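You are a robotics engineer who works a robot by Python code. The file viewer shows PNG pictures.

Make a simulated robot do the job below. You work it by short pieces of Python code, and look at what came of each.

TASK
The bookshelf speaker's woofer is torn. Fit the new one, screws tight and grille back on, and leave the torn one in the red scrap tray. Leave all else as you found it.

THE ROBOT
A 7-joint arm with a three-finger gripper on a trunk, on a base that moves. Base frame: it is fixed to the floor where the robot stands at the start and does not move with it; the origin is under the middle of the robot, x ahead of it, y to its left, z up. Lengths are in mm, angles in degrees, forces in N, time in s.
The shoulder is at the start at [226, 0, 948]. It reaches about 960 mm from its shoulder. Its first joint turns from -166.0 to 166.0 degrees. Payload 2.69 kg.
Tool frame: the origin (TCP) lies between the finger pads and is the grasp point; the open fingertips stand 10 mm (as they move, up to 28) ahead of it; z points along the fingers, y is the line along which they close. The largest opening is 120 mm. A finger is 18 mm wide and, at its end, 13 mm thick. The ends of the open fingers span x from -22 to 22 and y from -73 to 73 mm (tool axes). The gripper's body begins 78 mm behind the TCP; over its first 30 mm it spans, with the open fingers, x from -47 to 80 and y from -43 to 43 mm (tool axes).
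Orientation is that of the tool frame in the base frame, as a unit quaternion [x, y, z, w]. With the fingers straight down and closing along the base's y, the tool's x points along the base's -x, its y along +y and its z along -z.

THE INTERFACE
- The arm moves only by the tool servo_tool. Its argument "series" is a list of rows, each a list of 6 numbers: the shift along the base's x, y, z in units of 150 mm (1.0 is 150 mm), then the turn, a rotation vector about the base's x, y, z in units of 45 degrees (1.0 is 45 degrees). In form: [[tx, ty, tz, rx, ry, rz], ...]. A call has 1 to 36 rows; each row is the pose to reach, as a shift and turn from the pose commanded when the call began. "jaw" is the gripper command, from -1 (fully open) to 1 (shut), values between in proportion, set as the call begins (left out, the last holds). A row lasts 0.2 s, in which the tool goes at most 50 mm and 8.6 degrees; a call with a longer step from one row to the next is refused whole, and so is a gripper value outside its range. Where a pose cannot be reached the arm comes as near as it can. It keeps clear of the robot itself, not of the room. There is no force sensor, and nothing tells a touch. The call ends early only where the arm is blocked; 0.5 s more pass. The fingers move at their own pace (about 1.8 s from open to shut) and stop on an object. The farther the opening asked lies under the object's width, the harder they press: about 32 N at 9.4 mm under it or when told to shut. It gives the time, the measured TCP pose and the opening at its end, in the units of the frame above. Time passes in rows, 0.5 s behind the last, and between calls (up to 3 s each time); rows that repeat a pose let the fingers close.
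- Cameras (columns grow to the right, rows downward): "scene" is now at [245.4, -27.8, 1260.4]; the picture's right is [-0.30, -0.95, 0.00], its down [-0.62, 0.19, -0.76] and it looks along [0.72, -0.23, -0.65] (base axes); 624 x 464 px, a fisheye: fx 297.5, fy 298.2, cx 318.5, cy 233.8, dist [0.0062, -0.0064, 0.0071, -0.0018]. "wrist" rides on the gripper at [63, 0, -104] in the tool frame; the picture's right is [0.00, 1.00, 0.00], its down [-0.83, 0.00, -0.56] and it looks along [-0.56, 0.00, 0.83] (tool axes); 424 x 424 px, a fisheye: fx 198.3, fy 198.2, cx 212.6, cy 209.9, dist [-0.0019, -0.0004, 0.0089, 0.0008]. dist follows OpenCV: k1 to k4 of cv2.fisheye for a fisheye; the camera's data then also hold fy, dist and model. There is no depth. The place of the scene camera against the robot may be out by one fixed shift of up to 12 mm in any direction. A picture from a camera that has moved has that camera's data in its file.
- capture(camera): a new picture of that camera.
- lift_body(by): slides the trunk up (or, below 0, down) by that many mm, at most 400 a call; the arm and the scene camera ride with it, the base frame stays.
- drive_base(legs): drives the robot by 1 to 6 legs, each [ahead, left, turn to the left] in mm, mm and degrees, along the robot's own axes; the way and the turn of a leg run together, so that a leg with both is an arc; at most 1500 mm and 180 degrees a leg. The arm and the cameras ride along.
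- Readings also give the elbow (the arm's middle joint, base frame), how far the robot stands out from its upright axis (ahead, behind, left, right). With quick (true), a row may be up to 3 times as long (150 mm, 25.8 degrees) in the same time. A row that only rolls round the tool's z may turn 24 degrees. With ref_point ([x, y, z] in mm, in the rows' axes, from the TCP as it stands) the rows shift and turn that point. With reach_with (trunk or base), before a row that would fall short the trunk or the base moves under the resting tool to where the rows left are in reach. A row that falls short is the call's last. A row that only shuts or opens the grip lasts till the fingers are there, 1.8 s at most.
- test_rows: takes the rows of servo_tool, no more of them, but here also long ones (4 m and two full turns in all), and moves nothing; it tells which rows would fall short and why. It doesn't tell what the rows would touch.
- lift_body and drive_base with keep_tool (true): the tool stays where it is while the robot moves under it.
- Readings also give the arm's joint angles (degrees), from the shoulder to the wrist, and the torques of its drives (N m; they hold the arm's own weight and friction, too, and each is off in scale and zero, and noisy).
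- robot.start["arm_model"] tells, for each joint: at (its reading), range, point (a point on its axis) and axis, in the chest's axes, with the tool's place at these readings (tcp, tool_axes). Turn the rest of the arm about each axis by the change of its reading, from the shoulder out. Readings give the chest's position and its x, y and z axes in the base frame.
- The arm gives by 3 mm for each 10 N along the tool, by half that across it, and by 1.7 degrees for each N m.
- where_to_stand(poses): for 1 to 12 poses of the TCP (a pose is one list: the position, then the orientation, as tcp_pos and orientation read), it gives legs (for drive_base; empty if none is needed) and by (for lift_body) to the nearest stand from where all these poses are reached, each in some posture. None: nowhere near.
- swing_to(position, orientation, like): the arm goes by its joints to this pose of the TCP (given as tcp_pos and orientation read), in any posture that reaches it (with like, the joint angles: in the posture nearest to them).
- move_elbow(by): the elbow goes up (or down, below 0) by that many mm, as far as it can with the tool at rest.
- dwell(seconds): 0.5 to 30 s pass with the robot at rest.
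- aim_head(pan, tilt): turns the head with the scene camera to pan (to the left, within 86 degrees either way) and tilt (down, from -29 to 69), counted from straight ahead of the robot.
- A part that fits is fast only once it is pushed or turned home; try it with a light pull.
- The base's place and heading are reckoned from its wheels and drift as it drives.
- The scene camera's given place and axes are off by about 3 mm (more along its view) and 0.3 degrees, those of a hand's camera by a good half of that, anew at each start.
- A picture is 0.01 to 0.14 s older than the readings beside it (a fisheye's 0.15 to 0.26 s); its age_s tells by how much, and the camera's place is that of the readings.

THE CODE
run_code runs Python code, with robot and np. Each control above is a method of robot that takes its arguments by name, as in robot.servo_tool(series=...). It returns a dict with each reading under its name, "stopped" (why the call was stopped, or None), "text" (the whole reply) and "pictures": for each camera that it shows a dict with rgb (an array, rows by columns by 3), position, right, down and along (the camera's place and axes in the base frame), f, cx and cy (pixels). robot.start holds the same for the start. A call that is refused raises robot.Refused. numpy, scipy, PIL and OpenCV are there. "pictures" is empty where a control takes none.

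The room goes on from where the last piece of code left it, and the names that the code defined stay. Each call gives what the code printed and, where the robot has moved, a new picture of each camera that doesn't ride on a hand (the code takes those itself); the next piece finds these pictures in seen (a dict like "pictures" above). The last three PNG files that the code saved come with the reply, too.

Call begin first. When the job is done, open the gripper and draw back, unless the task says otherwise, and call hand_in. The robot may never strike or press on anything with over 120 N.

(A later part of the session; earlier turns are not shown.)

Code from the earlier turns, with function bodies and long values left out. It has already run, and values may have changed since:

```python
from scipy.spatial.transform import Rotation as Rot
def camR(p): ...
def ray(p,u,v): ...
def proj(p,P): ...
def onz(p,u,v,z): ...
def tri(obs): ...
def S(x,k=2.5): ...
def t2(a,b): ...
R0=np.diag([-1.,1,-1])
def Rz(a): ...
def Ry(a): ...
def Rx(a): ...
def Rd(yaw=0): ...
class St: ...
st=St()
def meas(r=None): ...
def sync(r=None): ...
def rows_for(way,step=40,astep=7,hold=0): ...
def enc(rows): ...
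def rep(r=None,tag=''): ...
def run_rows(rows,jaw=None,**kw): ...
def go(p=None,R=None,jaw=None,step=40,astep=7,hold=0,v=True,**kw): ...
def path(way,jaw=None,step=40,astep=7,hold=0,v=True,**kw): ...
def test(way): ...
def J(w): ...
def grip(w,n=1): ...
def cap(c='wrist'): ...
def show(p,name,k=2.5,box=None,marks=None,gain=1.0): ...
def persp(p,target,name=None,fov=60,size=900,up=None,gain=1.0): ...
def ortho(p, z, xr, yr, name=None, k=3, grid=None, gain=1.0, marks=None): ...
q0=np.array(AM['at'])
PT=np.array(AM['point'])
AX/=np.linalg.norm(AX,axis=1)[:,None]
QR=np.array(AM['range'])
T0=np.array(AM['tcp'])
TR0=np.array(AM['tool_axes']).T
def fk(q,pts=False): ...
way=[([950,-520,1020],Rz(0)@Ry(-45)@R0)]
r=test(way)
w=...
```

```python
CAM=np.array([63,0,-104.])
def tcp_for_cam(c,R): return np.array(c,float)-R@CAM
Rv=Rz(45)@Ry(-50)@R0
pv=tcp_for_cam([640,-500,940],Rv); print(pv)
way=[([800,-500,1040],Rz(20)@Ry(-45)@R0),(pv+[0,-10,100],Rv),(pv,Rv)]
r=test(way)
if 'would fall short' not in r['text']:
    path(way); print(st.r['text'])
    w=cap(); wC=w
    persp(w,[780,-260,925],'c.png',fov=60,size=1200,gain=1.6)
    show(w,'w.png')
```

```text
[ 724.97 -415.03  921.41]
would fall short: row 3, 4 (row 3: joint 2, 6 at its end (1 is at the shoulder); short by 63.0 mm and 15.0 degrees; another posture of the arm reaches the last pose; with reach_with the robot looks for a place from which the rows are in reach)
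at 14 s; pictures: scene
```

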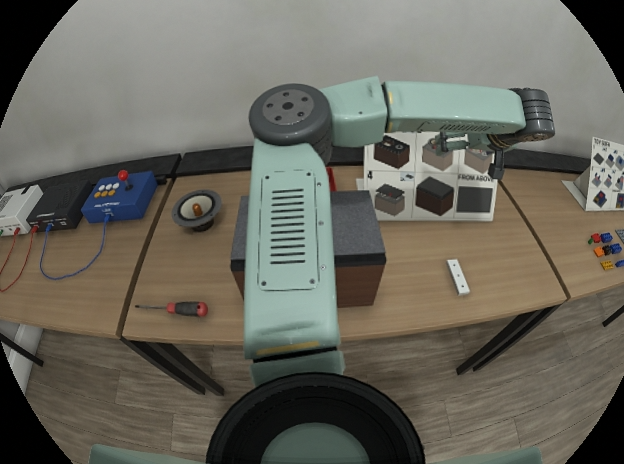

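```python
def rodr(a,t):
    K=np.array([[0,-a[2],a[1]],[a[2],0,-a[0]],[-a[1],a[0],0]])
    return np.eye(3)+np.sin(t)*K+(1-np.cos(t))*K@K
def fk(q,pts=False):
    R=np.eye(3); t=np.zeros(3); Ps=np.zeros((7,3));As=np.zeros((7,3))
    for i in range(7):
        Ps[i]=R@PT[i]+t; As[i]=R@AX[i]
        Ri=rodr(AX[i],np.radians(q[i]-q0[i]))
        t=t+R@(PT[i]-Ri@PT[i]); R=R@Ri
    if pts: return R@T0+t,R@TR0,Ps,As
    return R@T0+t,R@TR0
def chest(r=None):
    r=r or st.r
    return np.array(r['chest position'],float),np.array(r['chest axes'],float).T
def ik(p,R,qi,ch=None,it=60,center=0.0):
    c,C=ch or chest(); p=C.T@(np.array(p,float)-c); R=C.T@R; q=np.array(qi,float)
    mid=QR.mean(1); half=(QR[:,1]-QR[:,0])/2
    for k in range(it):
        pp,RR,Ps,As=fk(q,True)
        e=np.r_[(p-pp)/200,Rot.from_matrix(R@RR.T).as_rotvec()]
        n=np.linalg.norm(e)
        if n<1e-3 and (center==0 or k>25): break
        if n>0.5: e*=0.5/n
        Jm=np.r_[np.cross(As,pp-Ps).T/200,As.T]
        Ji=Jm.T@np.linalg.inv(Jm@Jm.T+1e-3*np.eye(6))
        dq=Ji@e
        if center and k<it-8:
            x=(q-mid)/half
            dq+=(np.eye(7)-Ji@Jm)@(-center*x**7)
        q=np.clip(q+np.degrees(dq),QR[:,0],QR[:,1])
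    pp,RR=fk(q)
    return q,np.linalg.norm(p-pp)+200*np.linalg.norm(Rot.from_matrix(R@RR.T).as_rotvec())
def margin(q): return np.minimum(q-QR[:,0],QR[:,1]-q).min()
def iks(p,R,n=30,ch=None,seed=0,v=True):
    rg=np.random.default_rng(seed); out=[]
    c,C=ch or chest()
    for i in range(n):
        qi=rg.uniform(QR[:,0]*.8,QR[:,1]*.8)
        q,e=ik(p,R,qi,(c,C),center=0.5)
        if e<2 and not any(np.abs(q-o).max()<20 for o in out): out.append(q)
    out.sort(key=lambda q:-margin(q))
    if v:
        for q in out[:8]: print(np.round(q),'margin %.0f'%margin(q),'elbow',np.round(C@fk(q,True)[2][3]+c))
    return out
def Q(): return np.array(st.r['joint angles'])
Rv=Rz(15)@Ry(-50)@R0
pv=tcp_for_cam([650,-470,940],Rv); print(pv)
o=iks(pv,Rv); print(Q())
way=[([800,-500,1040],Rz(10)@Ry(-45)@R0),(pv,Rv)]
r=test(way)
```

```text
[ 766.07 -438.9   921.41]
[112.  53. -61. 133.  83. -84.  -6.] margin 14 elbow [ 325. -480.  829.]
[-69. -53. 119. 133.  83. -85.  -6.] margin 13 elbow [ 326. -479.  827.]
[-10. 116.  94. 133. 107. 106.  44.] margin 8 elbow [ 732. -173. 1190.]
[124. 120. -96. 133. -42.  19. 145.] margin 4 elbow [ 256. -471. 1207.]
[  99.   41.  -46.  133. -104.   99.  171.] margin 1 elbow [ 390. -446.  775.]
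[-10.8 108.8  83.3  98.1 115.4  92.1  93.3]
every row is in reach
at 14 s; pictures: scene
```

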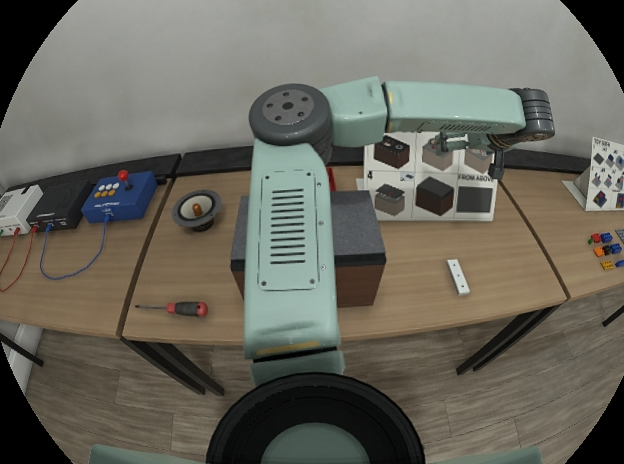

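```python
way=[([800,-510,1040],Rz(10)@Ry(-45)@R0),(pv+[0,-15,0],Rv)]
path(way); print(st.r['text'])
w=cap(); wC=w
persp(w,[780,-280,925],'c.png',fov=60,size=1200,gain=1.6)
show(w,'w.png')
```

```text
t=16 tcp [ 766.  -453.2  923. ] err [-0.07  0.7   1.59] aerr [ 0.18 -0.21 -0.1 ] w 119.9 stop None
time_s: 15.9
tcp_pos: [766.0, -453.2, 923.0]
orientation: [-0.117, 0.898, 0.056, 0.421]
grip_width: 119.9
joint angles: [-7.3, 111.3, 92.9, 131.0, 110.0, 111.0, 45.5]
joint torques: [0.14, 17.07, -6.36, -1.83, 0.64, 0.85, 0.14]
elbow: [741.8, -186.7, 1159.6]
joints allow a turn about the tool's z of: [130.0, -220.0]
trunk travel left (down, up): [-610.0, 3.0]
robot x, y, heading: [178.5, -191.4, -0.2]
stands out: [640.0, 306.0, 306.0, 365.0]
chest position: [306.3, -192.2, 1032.7]
chest axes: [[1.0, -0.0025, 0.0], [0.0025, 1.0, 0.0], [0.0, 0.0, 1.0]]
head pan, tilt: [0.0, 47.9]
at 16 s; pictures: scene, c.png, w.png
```

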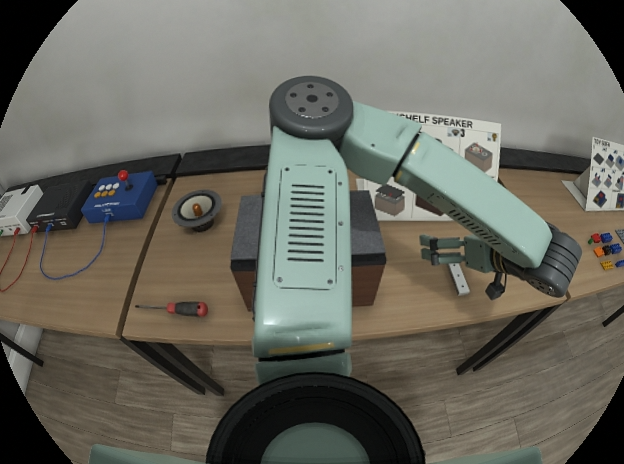

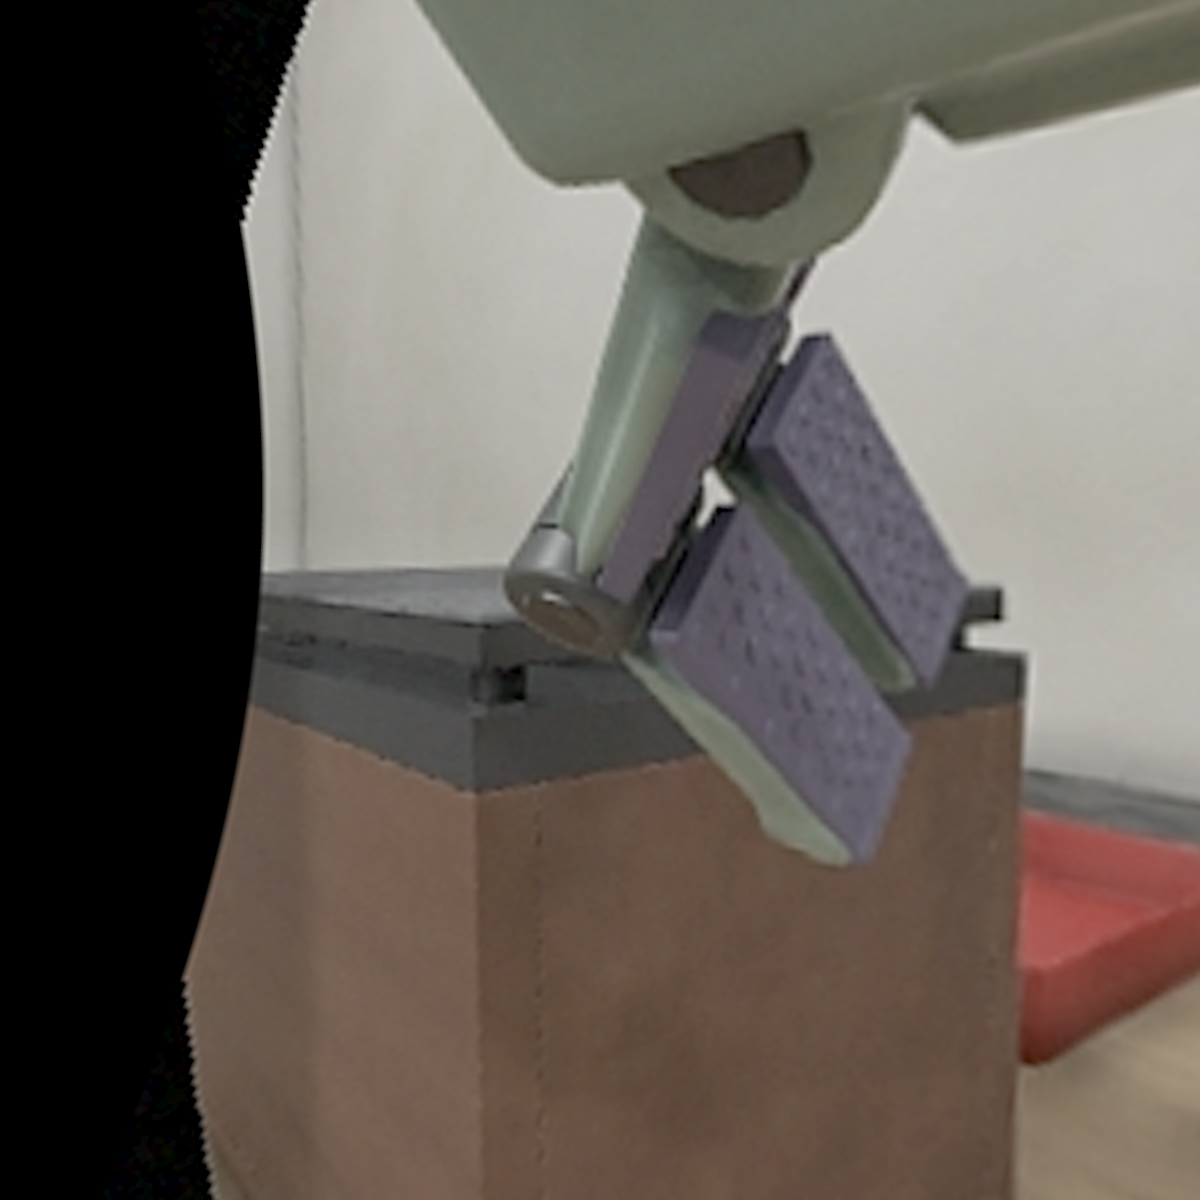

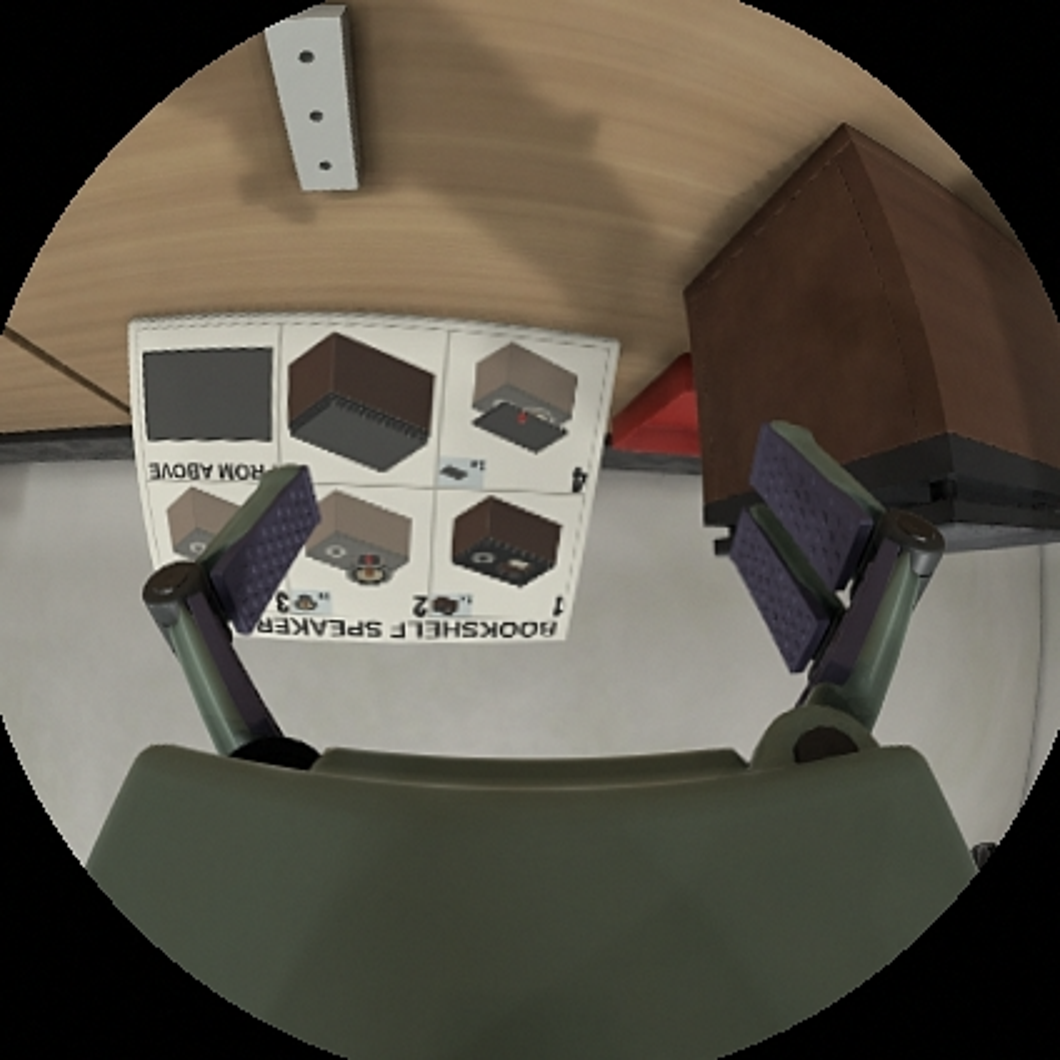

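```python
grip(0)
w=cap(); wD=w
show(w,'w.png')
persp(w,[790,-310,930],'c.png',fov=50,size=1200,gain=1.8)
s=cap('scene'); show(s,'s.png',k=8,box=(400,200,540,310))
```

```text
t=18 tcp [ 765.8 -453.1  922.8] err [-0.27  0.8   1.39] aerr [ 0.06 -0.08 -0.15] w 0.0 stop None
at 18 s; pictures: scene, w.png, c.png, s.png
```

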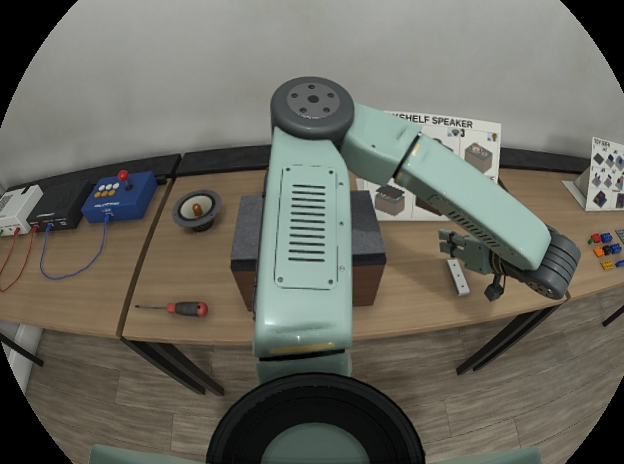

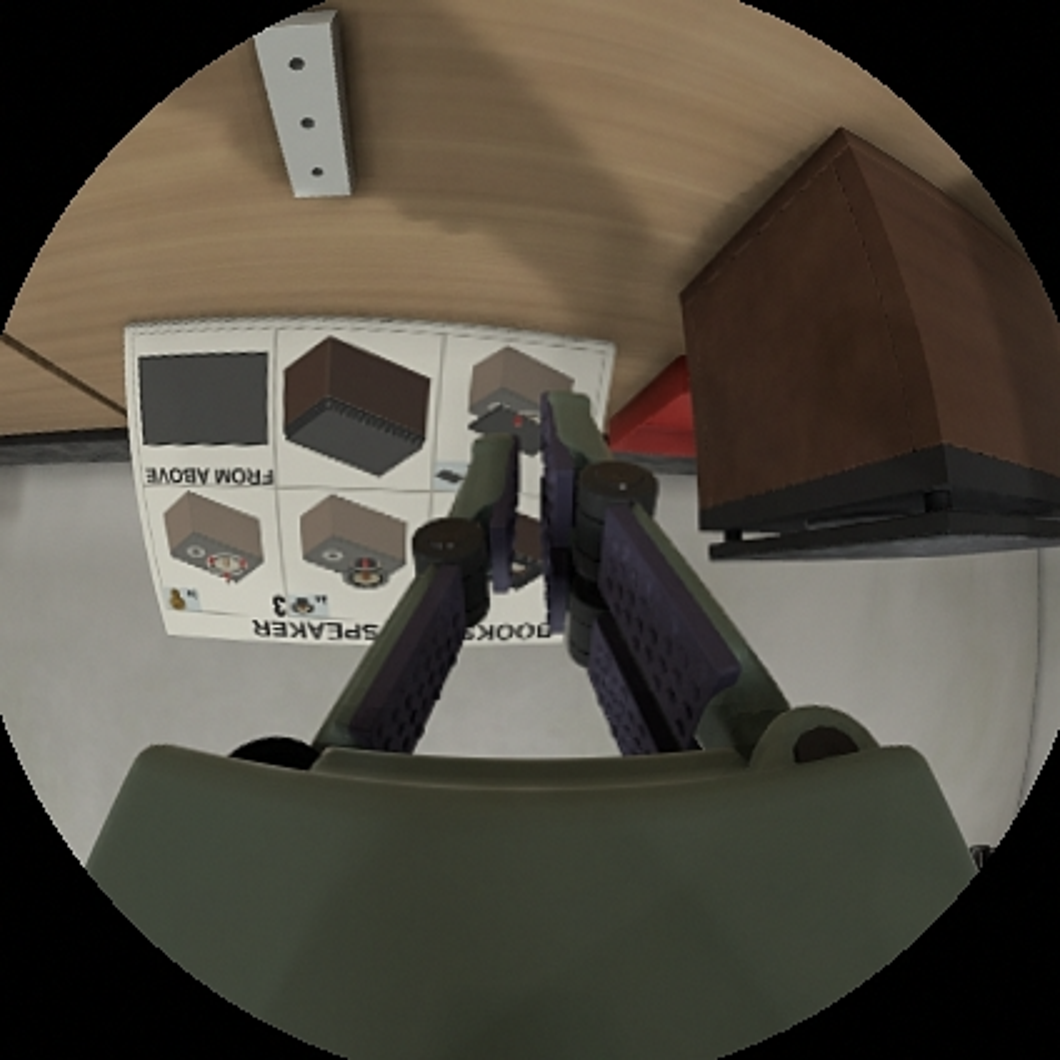

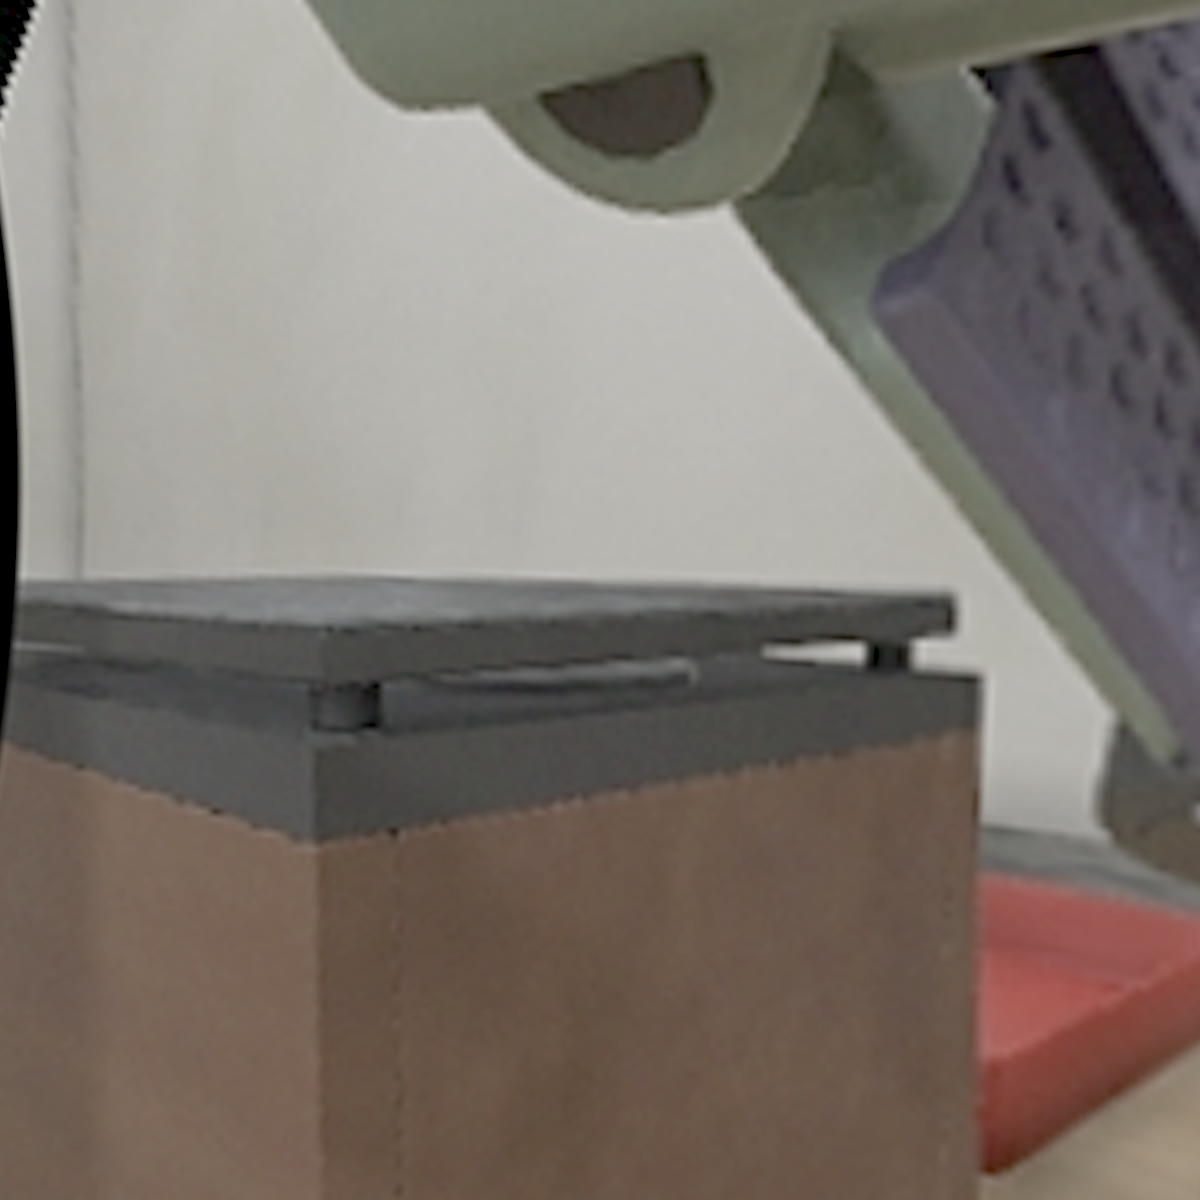

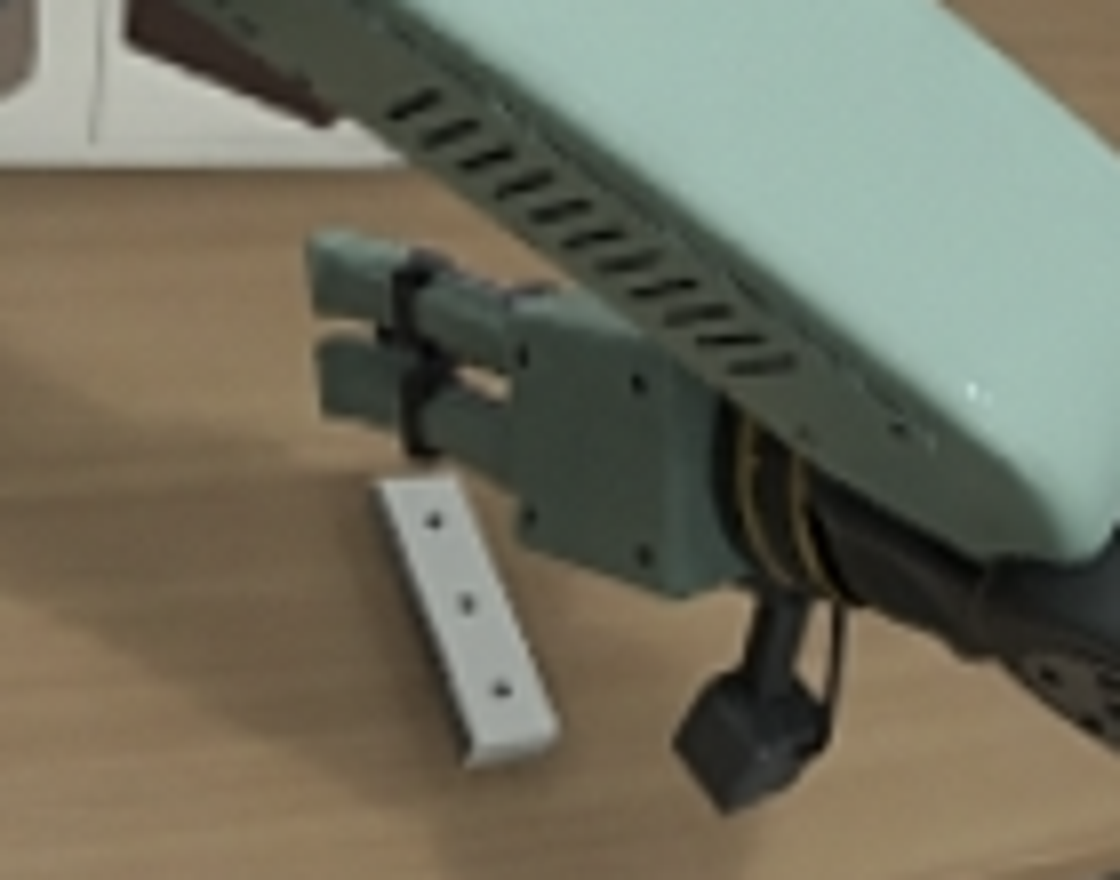

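```python
def snap(c='wrist',t=0.6):
    r=robot.dwell(seconds=t); st.r=r
    p=cap(c); p['tcp'],p['R']=meas(r); p['w']=r['grip_width']; p['q']=Q()
    return p
V={}
V['a']=snap()
path([([770,-455,1080],Rz(15)@Ry(-25)@R0),([800,-400,1060],Rd(10))])
V['b']=snap()
path([([800,-190,1100],Rd(3))])
V['c']=snap()
path([([800,30,1060],Rd(3))])
V['d']=snap()
show(V['b'],'b.png');show(V['c'],'c.png');show(V['d'],'d.png')
print(st.r['text'])
```

```text
t=20 tcp [ 800.  -400.7 1060.8] err [ 0.  -0.7  0.8] aerr [-0.24  0.09 -0.02] w 0.0 stop None
 t=22 tcp [ 800.1 -190.  1099.5] err [ 0.1  0.  -0.5] aerr [ 0.   -0.11  0.21] w 0.0 stop None
 t=25 tcp [ 800.    28.4 1060.2] err [ 0.  -1.6  0.2] aerr [0.11 0.   0.21] w 0.0 stop None
time_s: 25.3
tcp_pos: [799.7, 28.4, 1060.6]
orientation: [-0.029, 1.0, 0.002, 0.001]
grip_width: 0.0
joint angles: [-82.1, 107.9, 65.1, 98.9, 67.3, 110.4, 151.8]
joint torques: [0.52, 20.51, -6.69, -1.61, -0.3, 0.1, 0.03]
elbow: [479.0, 139.1, 1158.0]
trunk travel left (down, up): [-610.0, 3.0]
robot x, y, heading: [178.5, -191.4, -0.2]
stands out: [668.0, 306.0, 401.0, 306.0]
chest position: [306.3, -192.2, 1032.8]
chest axes: [[1.0, -0.0025, 0.0], [0.0025, 1.0, 0.0], [0.0, 0.0, 1.0]]
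head pan, tilt: [0.0, 47.9]
at 25 s; pictures: scene, b.png, c.png, d.png
```

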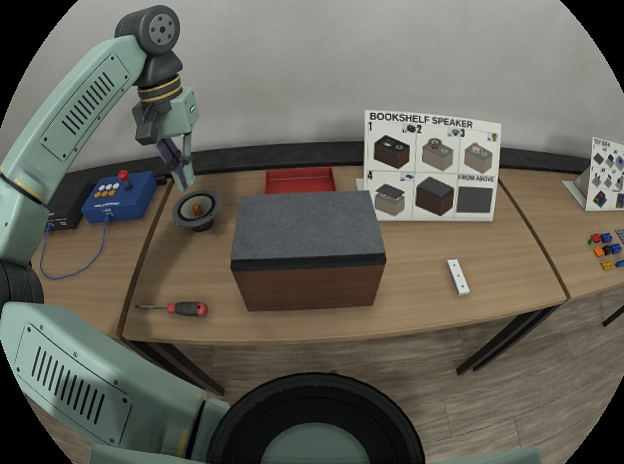

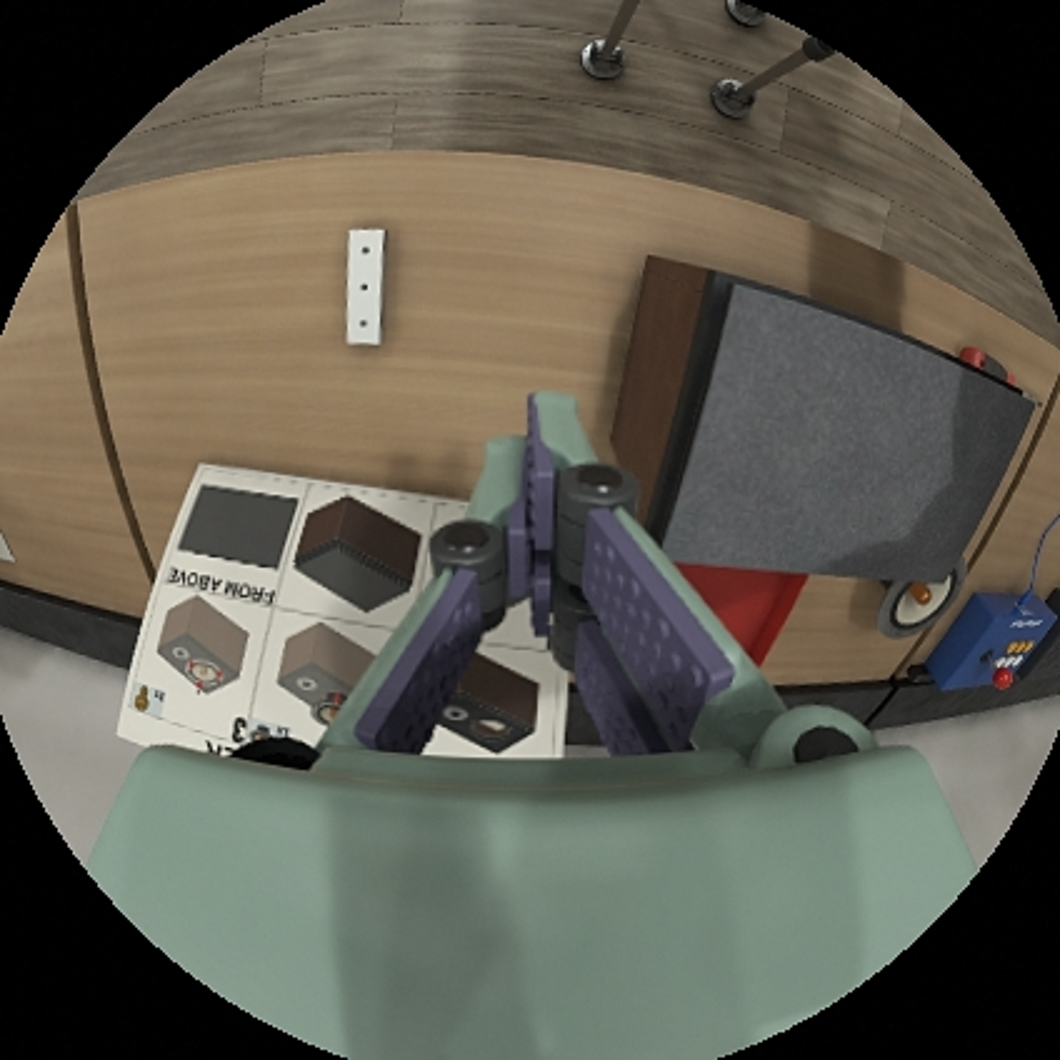

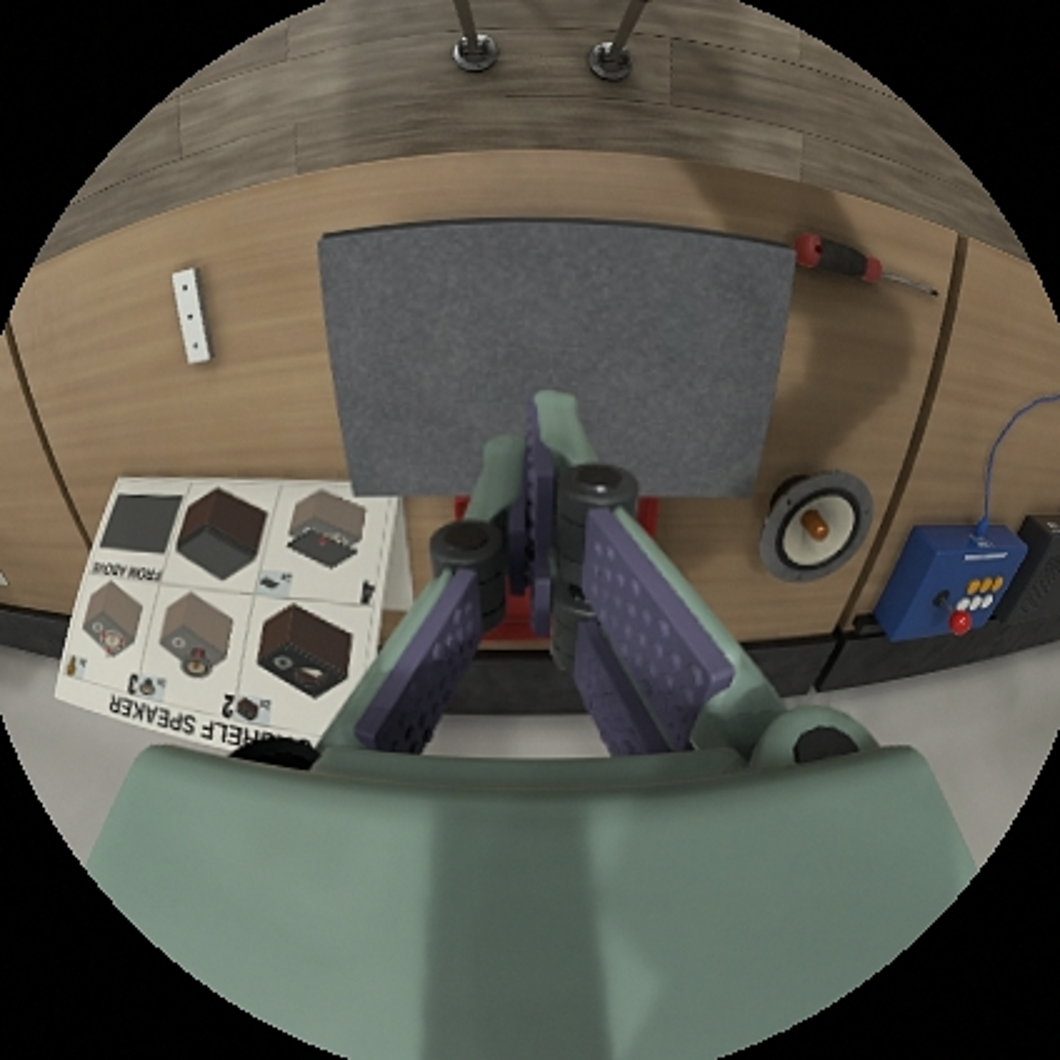

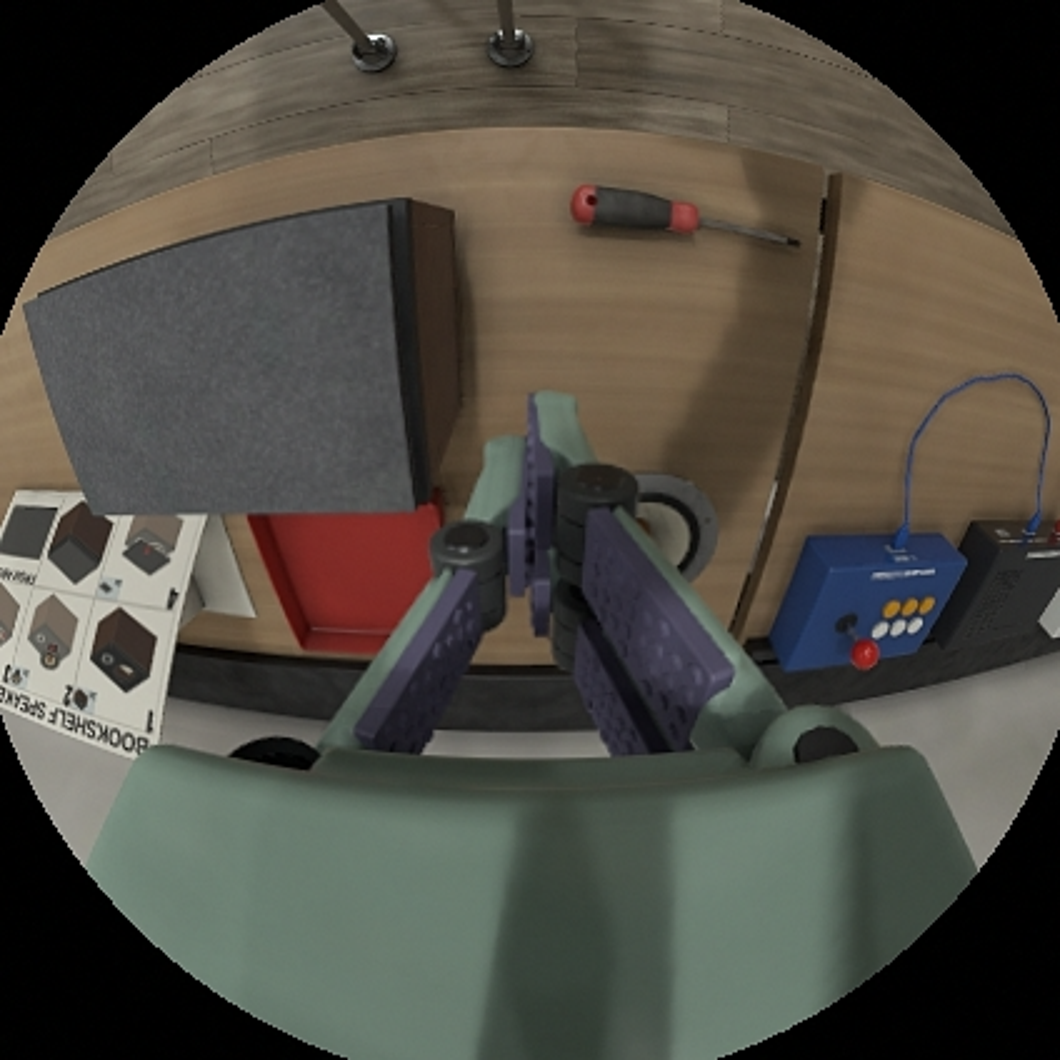

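```python
def T(*a,k=2.5):
    X,e=tri([(V[n] if isinstance(n,str) else n,S(u,k),S(v,k)) for n,u,v in a]); return X,e
print('gr NR',T(('b',733,283),('c',320,241),('d',25,305),('a',948,534)))
print('gr NL',T(('b',1034,404),('c',794,250),('d',388,205)))
print('gr FR',T(('b',663,562),('c',355,497),('d',91,513),('a',709,560)))
print('gr FL',T(('b',944,582),('c',751,497),('d',412,511)))
print('box NR bottom',T(('b',648,256),('a',842,128)))
print('box FR bottom',T(('b',611,438),('a',680,295)))
print('rest1',T(('b',365.5,250.5),('c',184.5,288),('a',297,64)))
print('rest2',T(('b',364,287),('c',190,316.5),('a',308,123)))
print('rest3',T(('b',363,323.5),('c',195.5,345),('a',317,172)))
print('drv tip',T(('c',938,294),('d',800,243)))
print('drv hole',T(('c',814,252),('d',592,200)))
print('plug',T(('c',821,532),('b',925,597)))
sA=cap('scene'); show(sA,'s.png',k=4,box=(120,150,400,350))
show(V['a'],'a.png',k=8,box=(270,150,424,250),gain=1.8)
```

```text
gr NR (array([ 737.76, -312.55,  926.18]), [1.32, 0.18, 1.94, 1.9])
gr NL (array([722.21, -42.11, 925.52]), [0.84, 1.51, 0.84])
gr FR (array([ 903.01, -302.27,  929.35]), [1.73, 0.63, 1.44, 1.01])
gr FL (array([887.36, -33.89, 928.53]), [0.54, 0.24, 0.56])
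box NR bottom (array([ 734.24, -316.44,  742.62]), [1.43, 1.43])
box FR bottom (array([ 904.31, -308.84,  745.05]), [0.46, 0.46])
rest1 (array([ 767.02, -545.72,  754.06]), [0.74, 0.67, 1.25])
rest2 (array([ 798.48, -543.59,  754.1 ]), [0.94, 0.37, 1.08])
rest3 (array([ 830.36, -541.96,  753.93]), [0.98, 0.49, 0.96])
drv tip (array([705.99, 261.3 , 740.72]), [0.46, 0.46])
drv hole (array([707.02,  70.28, 758.39]), [1.58, 1.58])
plug (array([990.82, 141.76, 806.43]), [0.24, 0.24])
at 25 s; pictures: s.png, a.png
```

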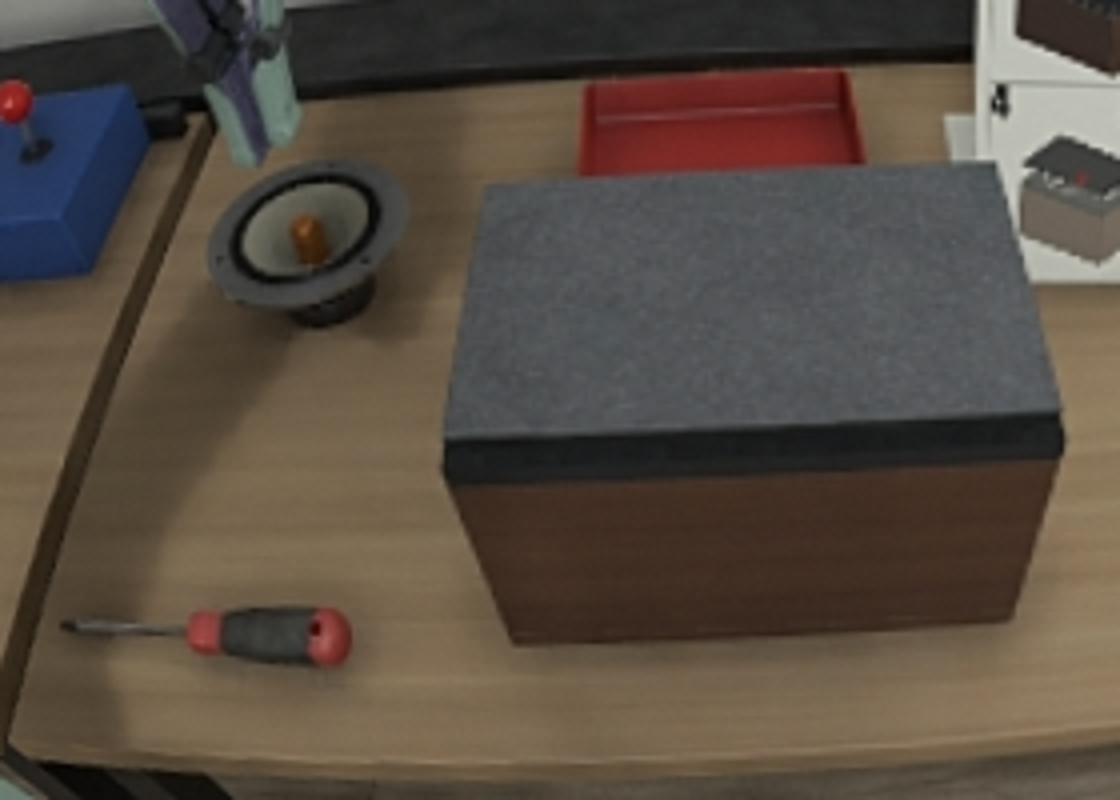

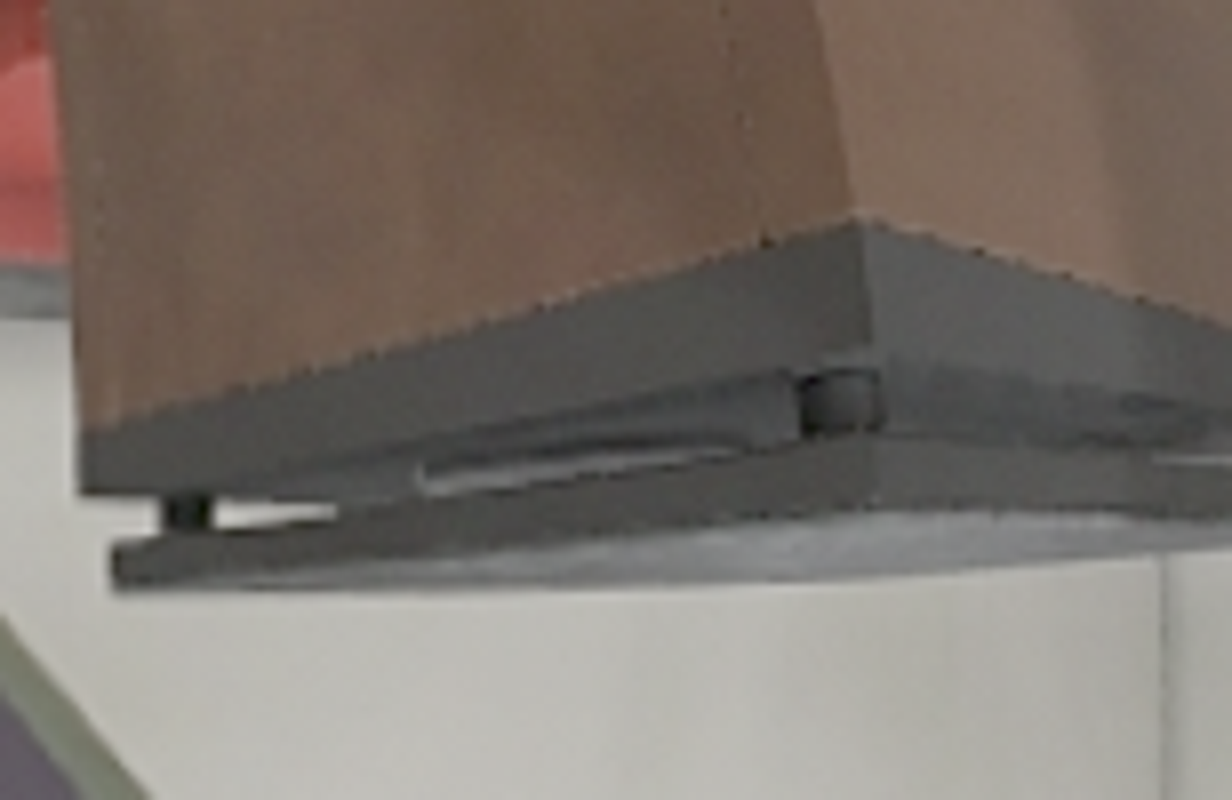

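```python
path([([850,120,1000],Rd(3)),([985,130,900],Rd(10))],jaw=-1)
V['wf1']=snap()
path([([900,140,950],Rd(10)),([745,170,950],Rd(10)),([745,190,830],Rd(10))])
V['sd1']=snap()
show(V['wf1'],'b.png');show(V['sd1'],'c.png')
persp(V['sd1'],[706,250,745],'d.png',fov=30,up=[1,0,0],gain=1.5)
print(st.r['text'])
```

```text
t=27 tcp [985.1 128.5 900.6] err [ 0.1 -1.5  0.6] aerr [ 0.07  0.47 -0.02] w 120.1 stop None
 t=31 tcp [746.  189.4 830. ] err [ 1.  -0.6  0. ] aerr [-0.11 -0.01  0.1 ] w 120.1 stop None
time_s: 31.2
tcp_pos: [746.0, 189.5, 830.2]
orientation: [-0.088, 0.996, 0.0, 0.0]
grip_width: 120.1
joint angles: [-99.0, 91.8, 86.8, 101.3, 87.7, 92.8, 167.4]
joint torques: [0.17, 22.11, -7.94, 1.81, -0.24, 0.07, 0.08]
elbow: [385.5, 167.1, 1046.4]
trunk travel left (down, up): [-610.0, 3.0]
robot x, y, heading: [178.5, -191.4, -0.2]
stands out: [614.0, 306.0, 465.0, 306.0]
chest position: [304.7, -191.6, 1033.5]
chest axes: [[1.0, -0.0025, 0.0], [0.0025, 1.0, 0.0], [0.0, 0.0, 1.0]]
head pan, tilt: [0.0, 47.9]
at 31 s; pictures: scene, b.png, c.png, d.png
```

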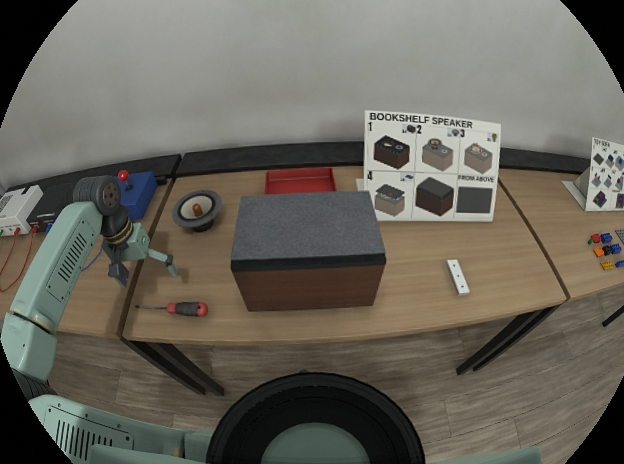

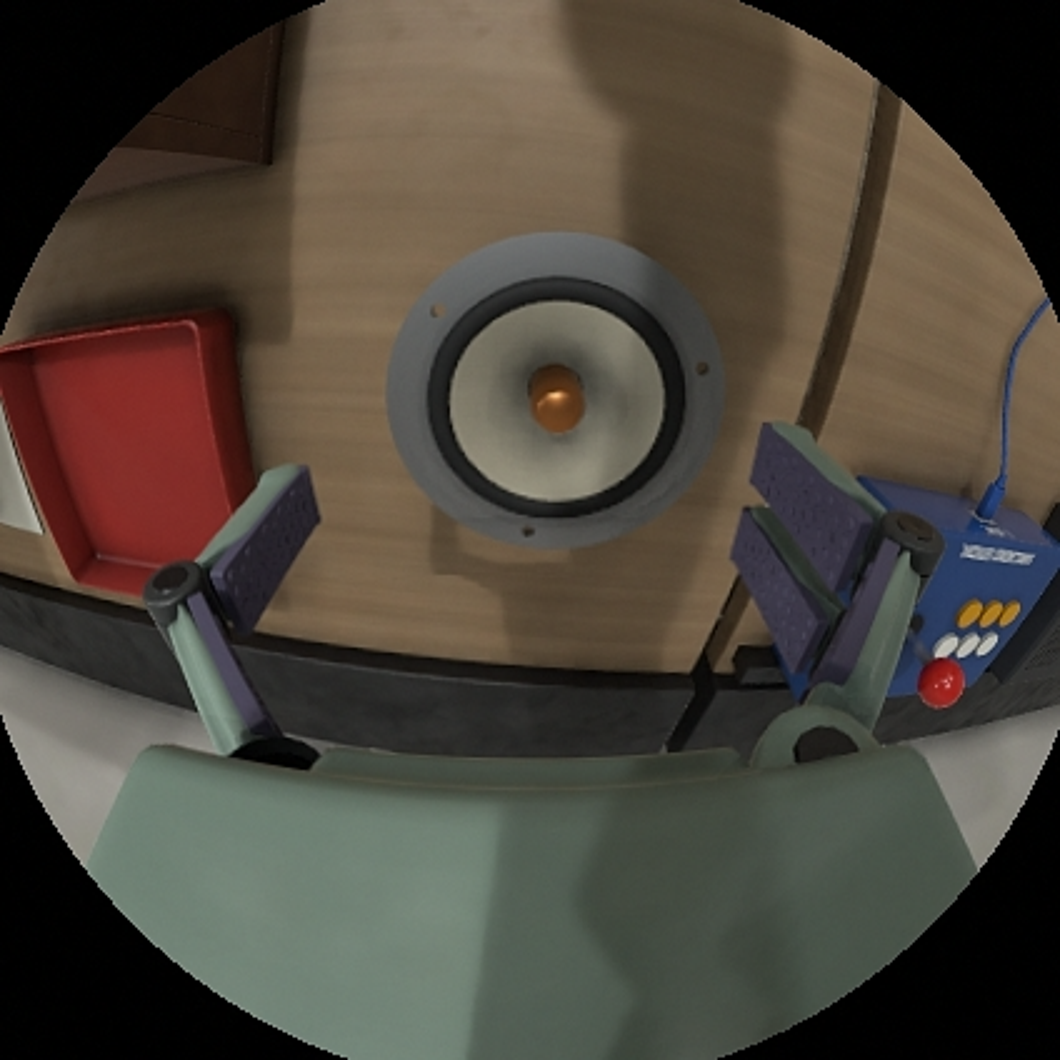

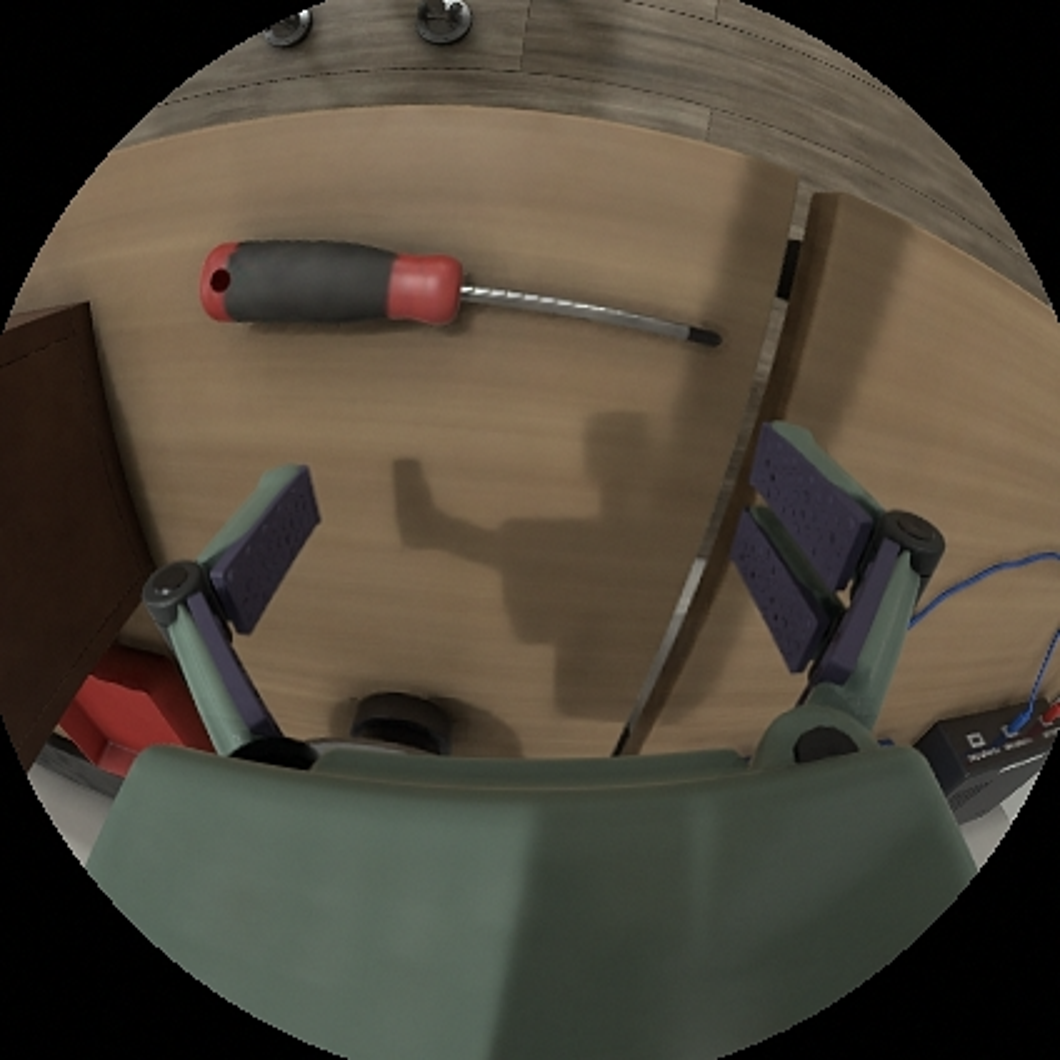

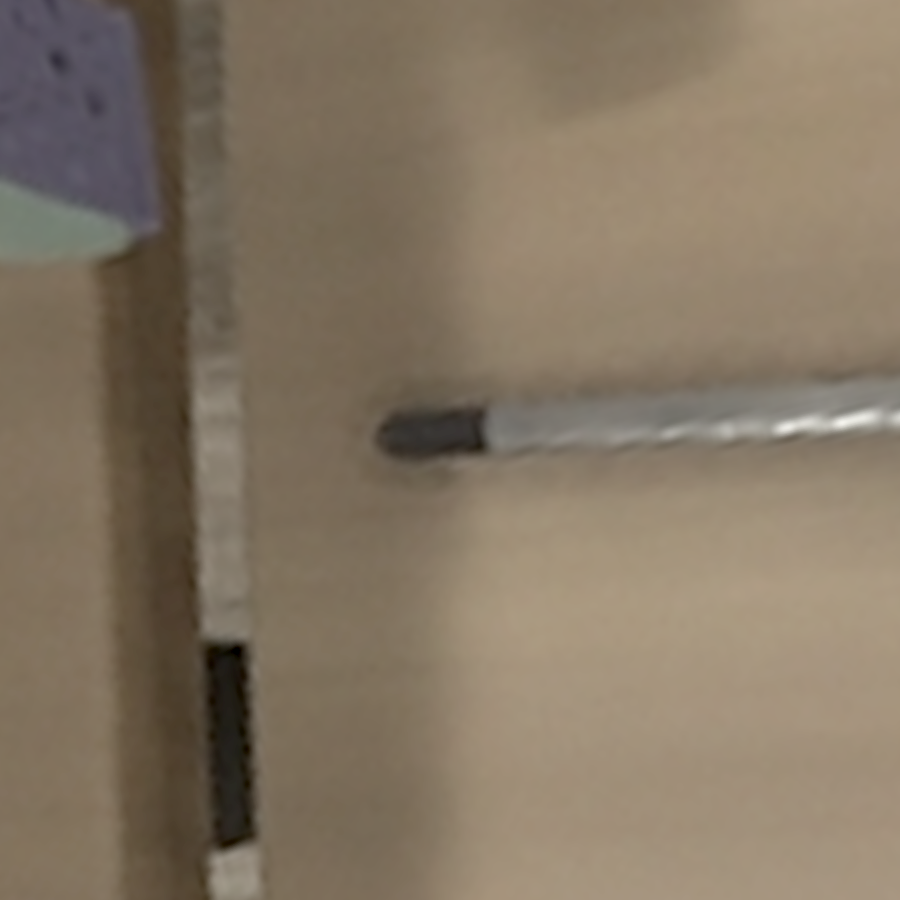

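```python
TZ=742
print('woofer holes',[onz(V['wf1'],S(u),S(v),800) for u,v in [(437,312),(702,369),(528,532)]])
print('drv',onz(V['sd1'],S(721),S(341),745),onz(V['sd1'],S(201),S(282),757))
print('table edge',[onz(V['b'],S(u),S(v),TZ) for u,v in [(80,203),(250,160),(500,152),(800,218)]],[onz(V['sd1'],S(u),S(v),TZ) for u,v in [(120,149),(500,106),(795,180)]])
print('table right end',onz(V['b'],S(152),S(580),TZ),'card',onz(V['b'],S(201),S(464),TZ))
def RP(a,yaw=3.3): return Rz(yaw)@Ry(-90+a)@Rd(90)
path([([720,120,1000],Rd(10)),([680,-150,1080],Rd(30))])
print(Q())
for bx,by in [(-40,-190),(-100,-190),(-60,-300),(-60,-60)]:
    ch=(np.array([bx+126,by,1030.]),np.eye(3)); q=Q(); print('base',bx,by)
    for p_,R_ in [([bx+520,by,1080],RP(70)),([650,-180,1000],RP(45)),([715,-180,935],RP(45)),([710,-180,930],RP(0)),([710,-180,1000],RP(0))]:
        q,e=ik(p_,R_,q,ch,center=0.3); print('  ',np.round(q),'%.1f'%e,'m %.0f'%margin(q),np.round(fk(q,True)[2][3]+ch[0]))
```

```text
woofer holes [array([961.14,  85.78, 800.  ]), array([963.76, 201.08, 800.  ]), array([1061.86,  141.35,  800.  ])]
drv [707.82 259.76 745.  ] [709.75  49.34 757.  ]
table edge [array([ 706.99, -893.05,  742.  ]), array([ 686.47, -670.86,  742.  ]), array([ 672.86, -451.37,  742.  ]), array([ 657.6 , -191.97,  742.  ])] [array([647.07, -12.16, 742.  ]), array([635.61, 158.01, 742.  ]), array([632.42, 273.72, 742.  ])]
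table right end [1206.6  -881.74  742.  ] card [1001.49 -740.47  742.  ]
 t=34 tcp [ 679.7 -151.  1081.6] err [-0.3 -1.   1.6] aerr [0.   0.   0.27] w 120.1 stop None
[-82.1 113.4  49.3 124.6  46.1 105.5  92.1]
base -40 -190
   [-80. 112.  42. 134.  59.  97.  19.] 0.0 m 12 [ 267.  124. 1191.]
   [-71. 100.  67. 137. 109.  83.  17.] 0.0 m 10 [ 331.  133. 1106.]
   [-66.  96.  81. 130. 122.  77.  18.] 0.0 m 17 [ 365.  121. 1075.]
   [-44. 124. 135. 145. 164.  91. -55.] 199.9 m 0 [ 429.    8. 1211.]
   [-66. 116. 106. 146. 164.  80. -31.] 140.6 m 0 [ 349.   95. 1181.]
base -100 -190
   [-80. 112.  42. 134.  59.  97.  19.] 0.0 m 12 [ 207.  124. 1191.]
   [-65.  99.  71. 127. 113.  81.  22.] 0.0 m 20 [ 304.  117. 1099.]
   [-60.  96.  82. 118. 122.  74.  23.] 0.0 m 28 [ 336.  102. 1071.]
   [-42. 124. 134. 134. 164.  83. -55.] 180.5 m 0 [ 375.   -0. 1211.]
   [-61. 115. 107. 135. 164.  74. -31.] 133.9 m 0 [ 315.   83. 1173.]
base -60 -300
   [-80. 112.  42. 134.  59.  97.  19.] 0.0 m 12 [ 247.   14. 1191.]
   [-84.  94.  68. 131. 107.  76.  37.] 0.0 m 16 [ 234.   53. 1069.]
   [-77.  91.  79. 123. 118.  69.  36.] 0.0 m 24 [ 278.   44. 1046.]
   [-72.  10.  56. 135. 163.  50.  93.] 0.2 m 1 [ 218. -234.  678.]
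   [-54.  20.  38. 137. 164.  61.  86.] 0.2 m 0 [ 271. -192.  701.]
base -60 -60
   [-80. 112.  42. 134.  59.  97.  19.] 0.0 m 12 [ 247.  254. 1191.]
   [-47. 106.  73. 130. 112.  91.   2.] 0.0 m 17 [ 427.  167. 1138.]
   [-43. 101.  85. 122. 123.  84.   5.] 0.0 m 23 [ 446.  157. 1102.]
   [-20. 124. 134. 133. 164.  96. -55.] 47.4 m 0 [ 468.   24. 1211.]
   [-36. 124. 113. 136. 164.  92. -38.] 22.9 m 0 [ 435.   93. 1218.]
at 34 s; pictures: scene
```

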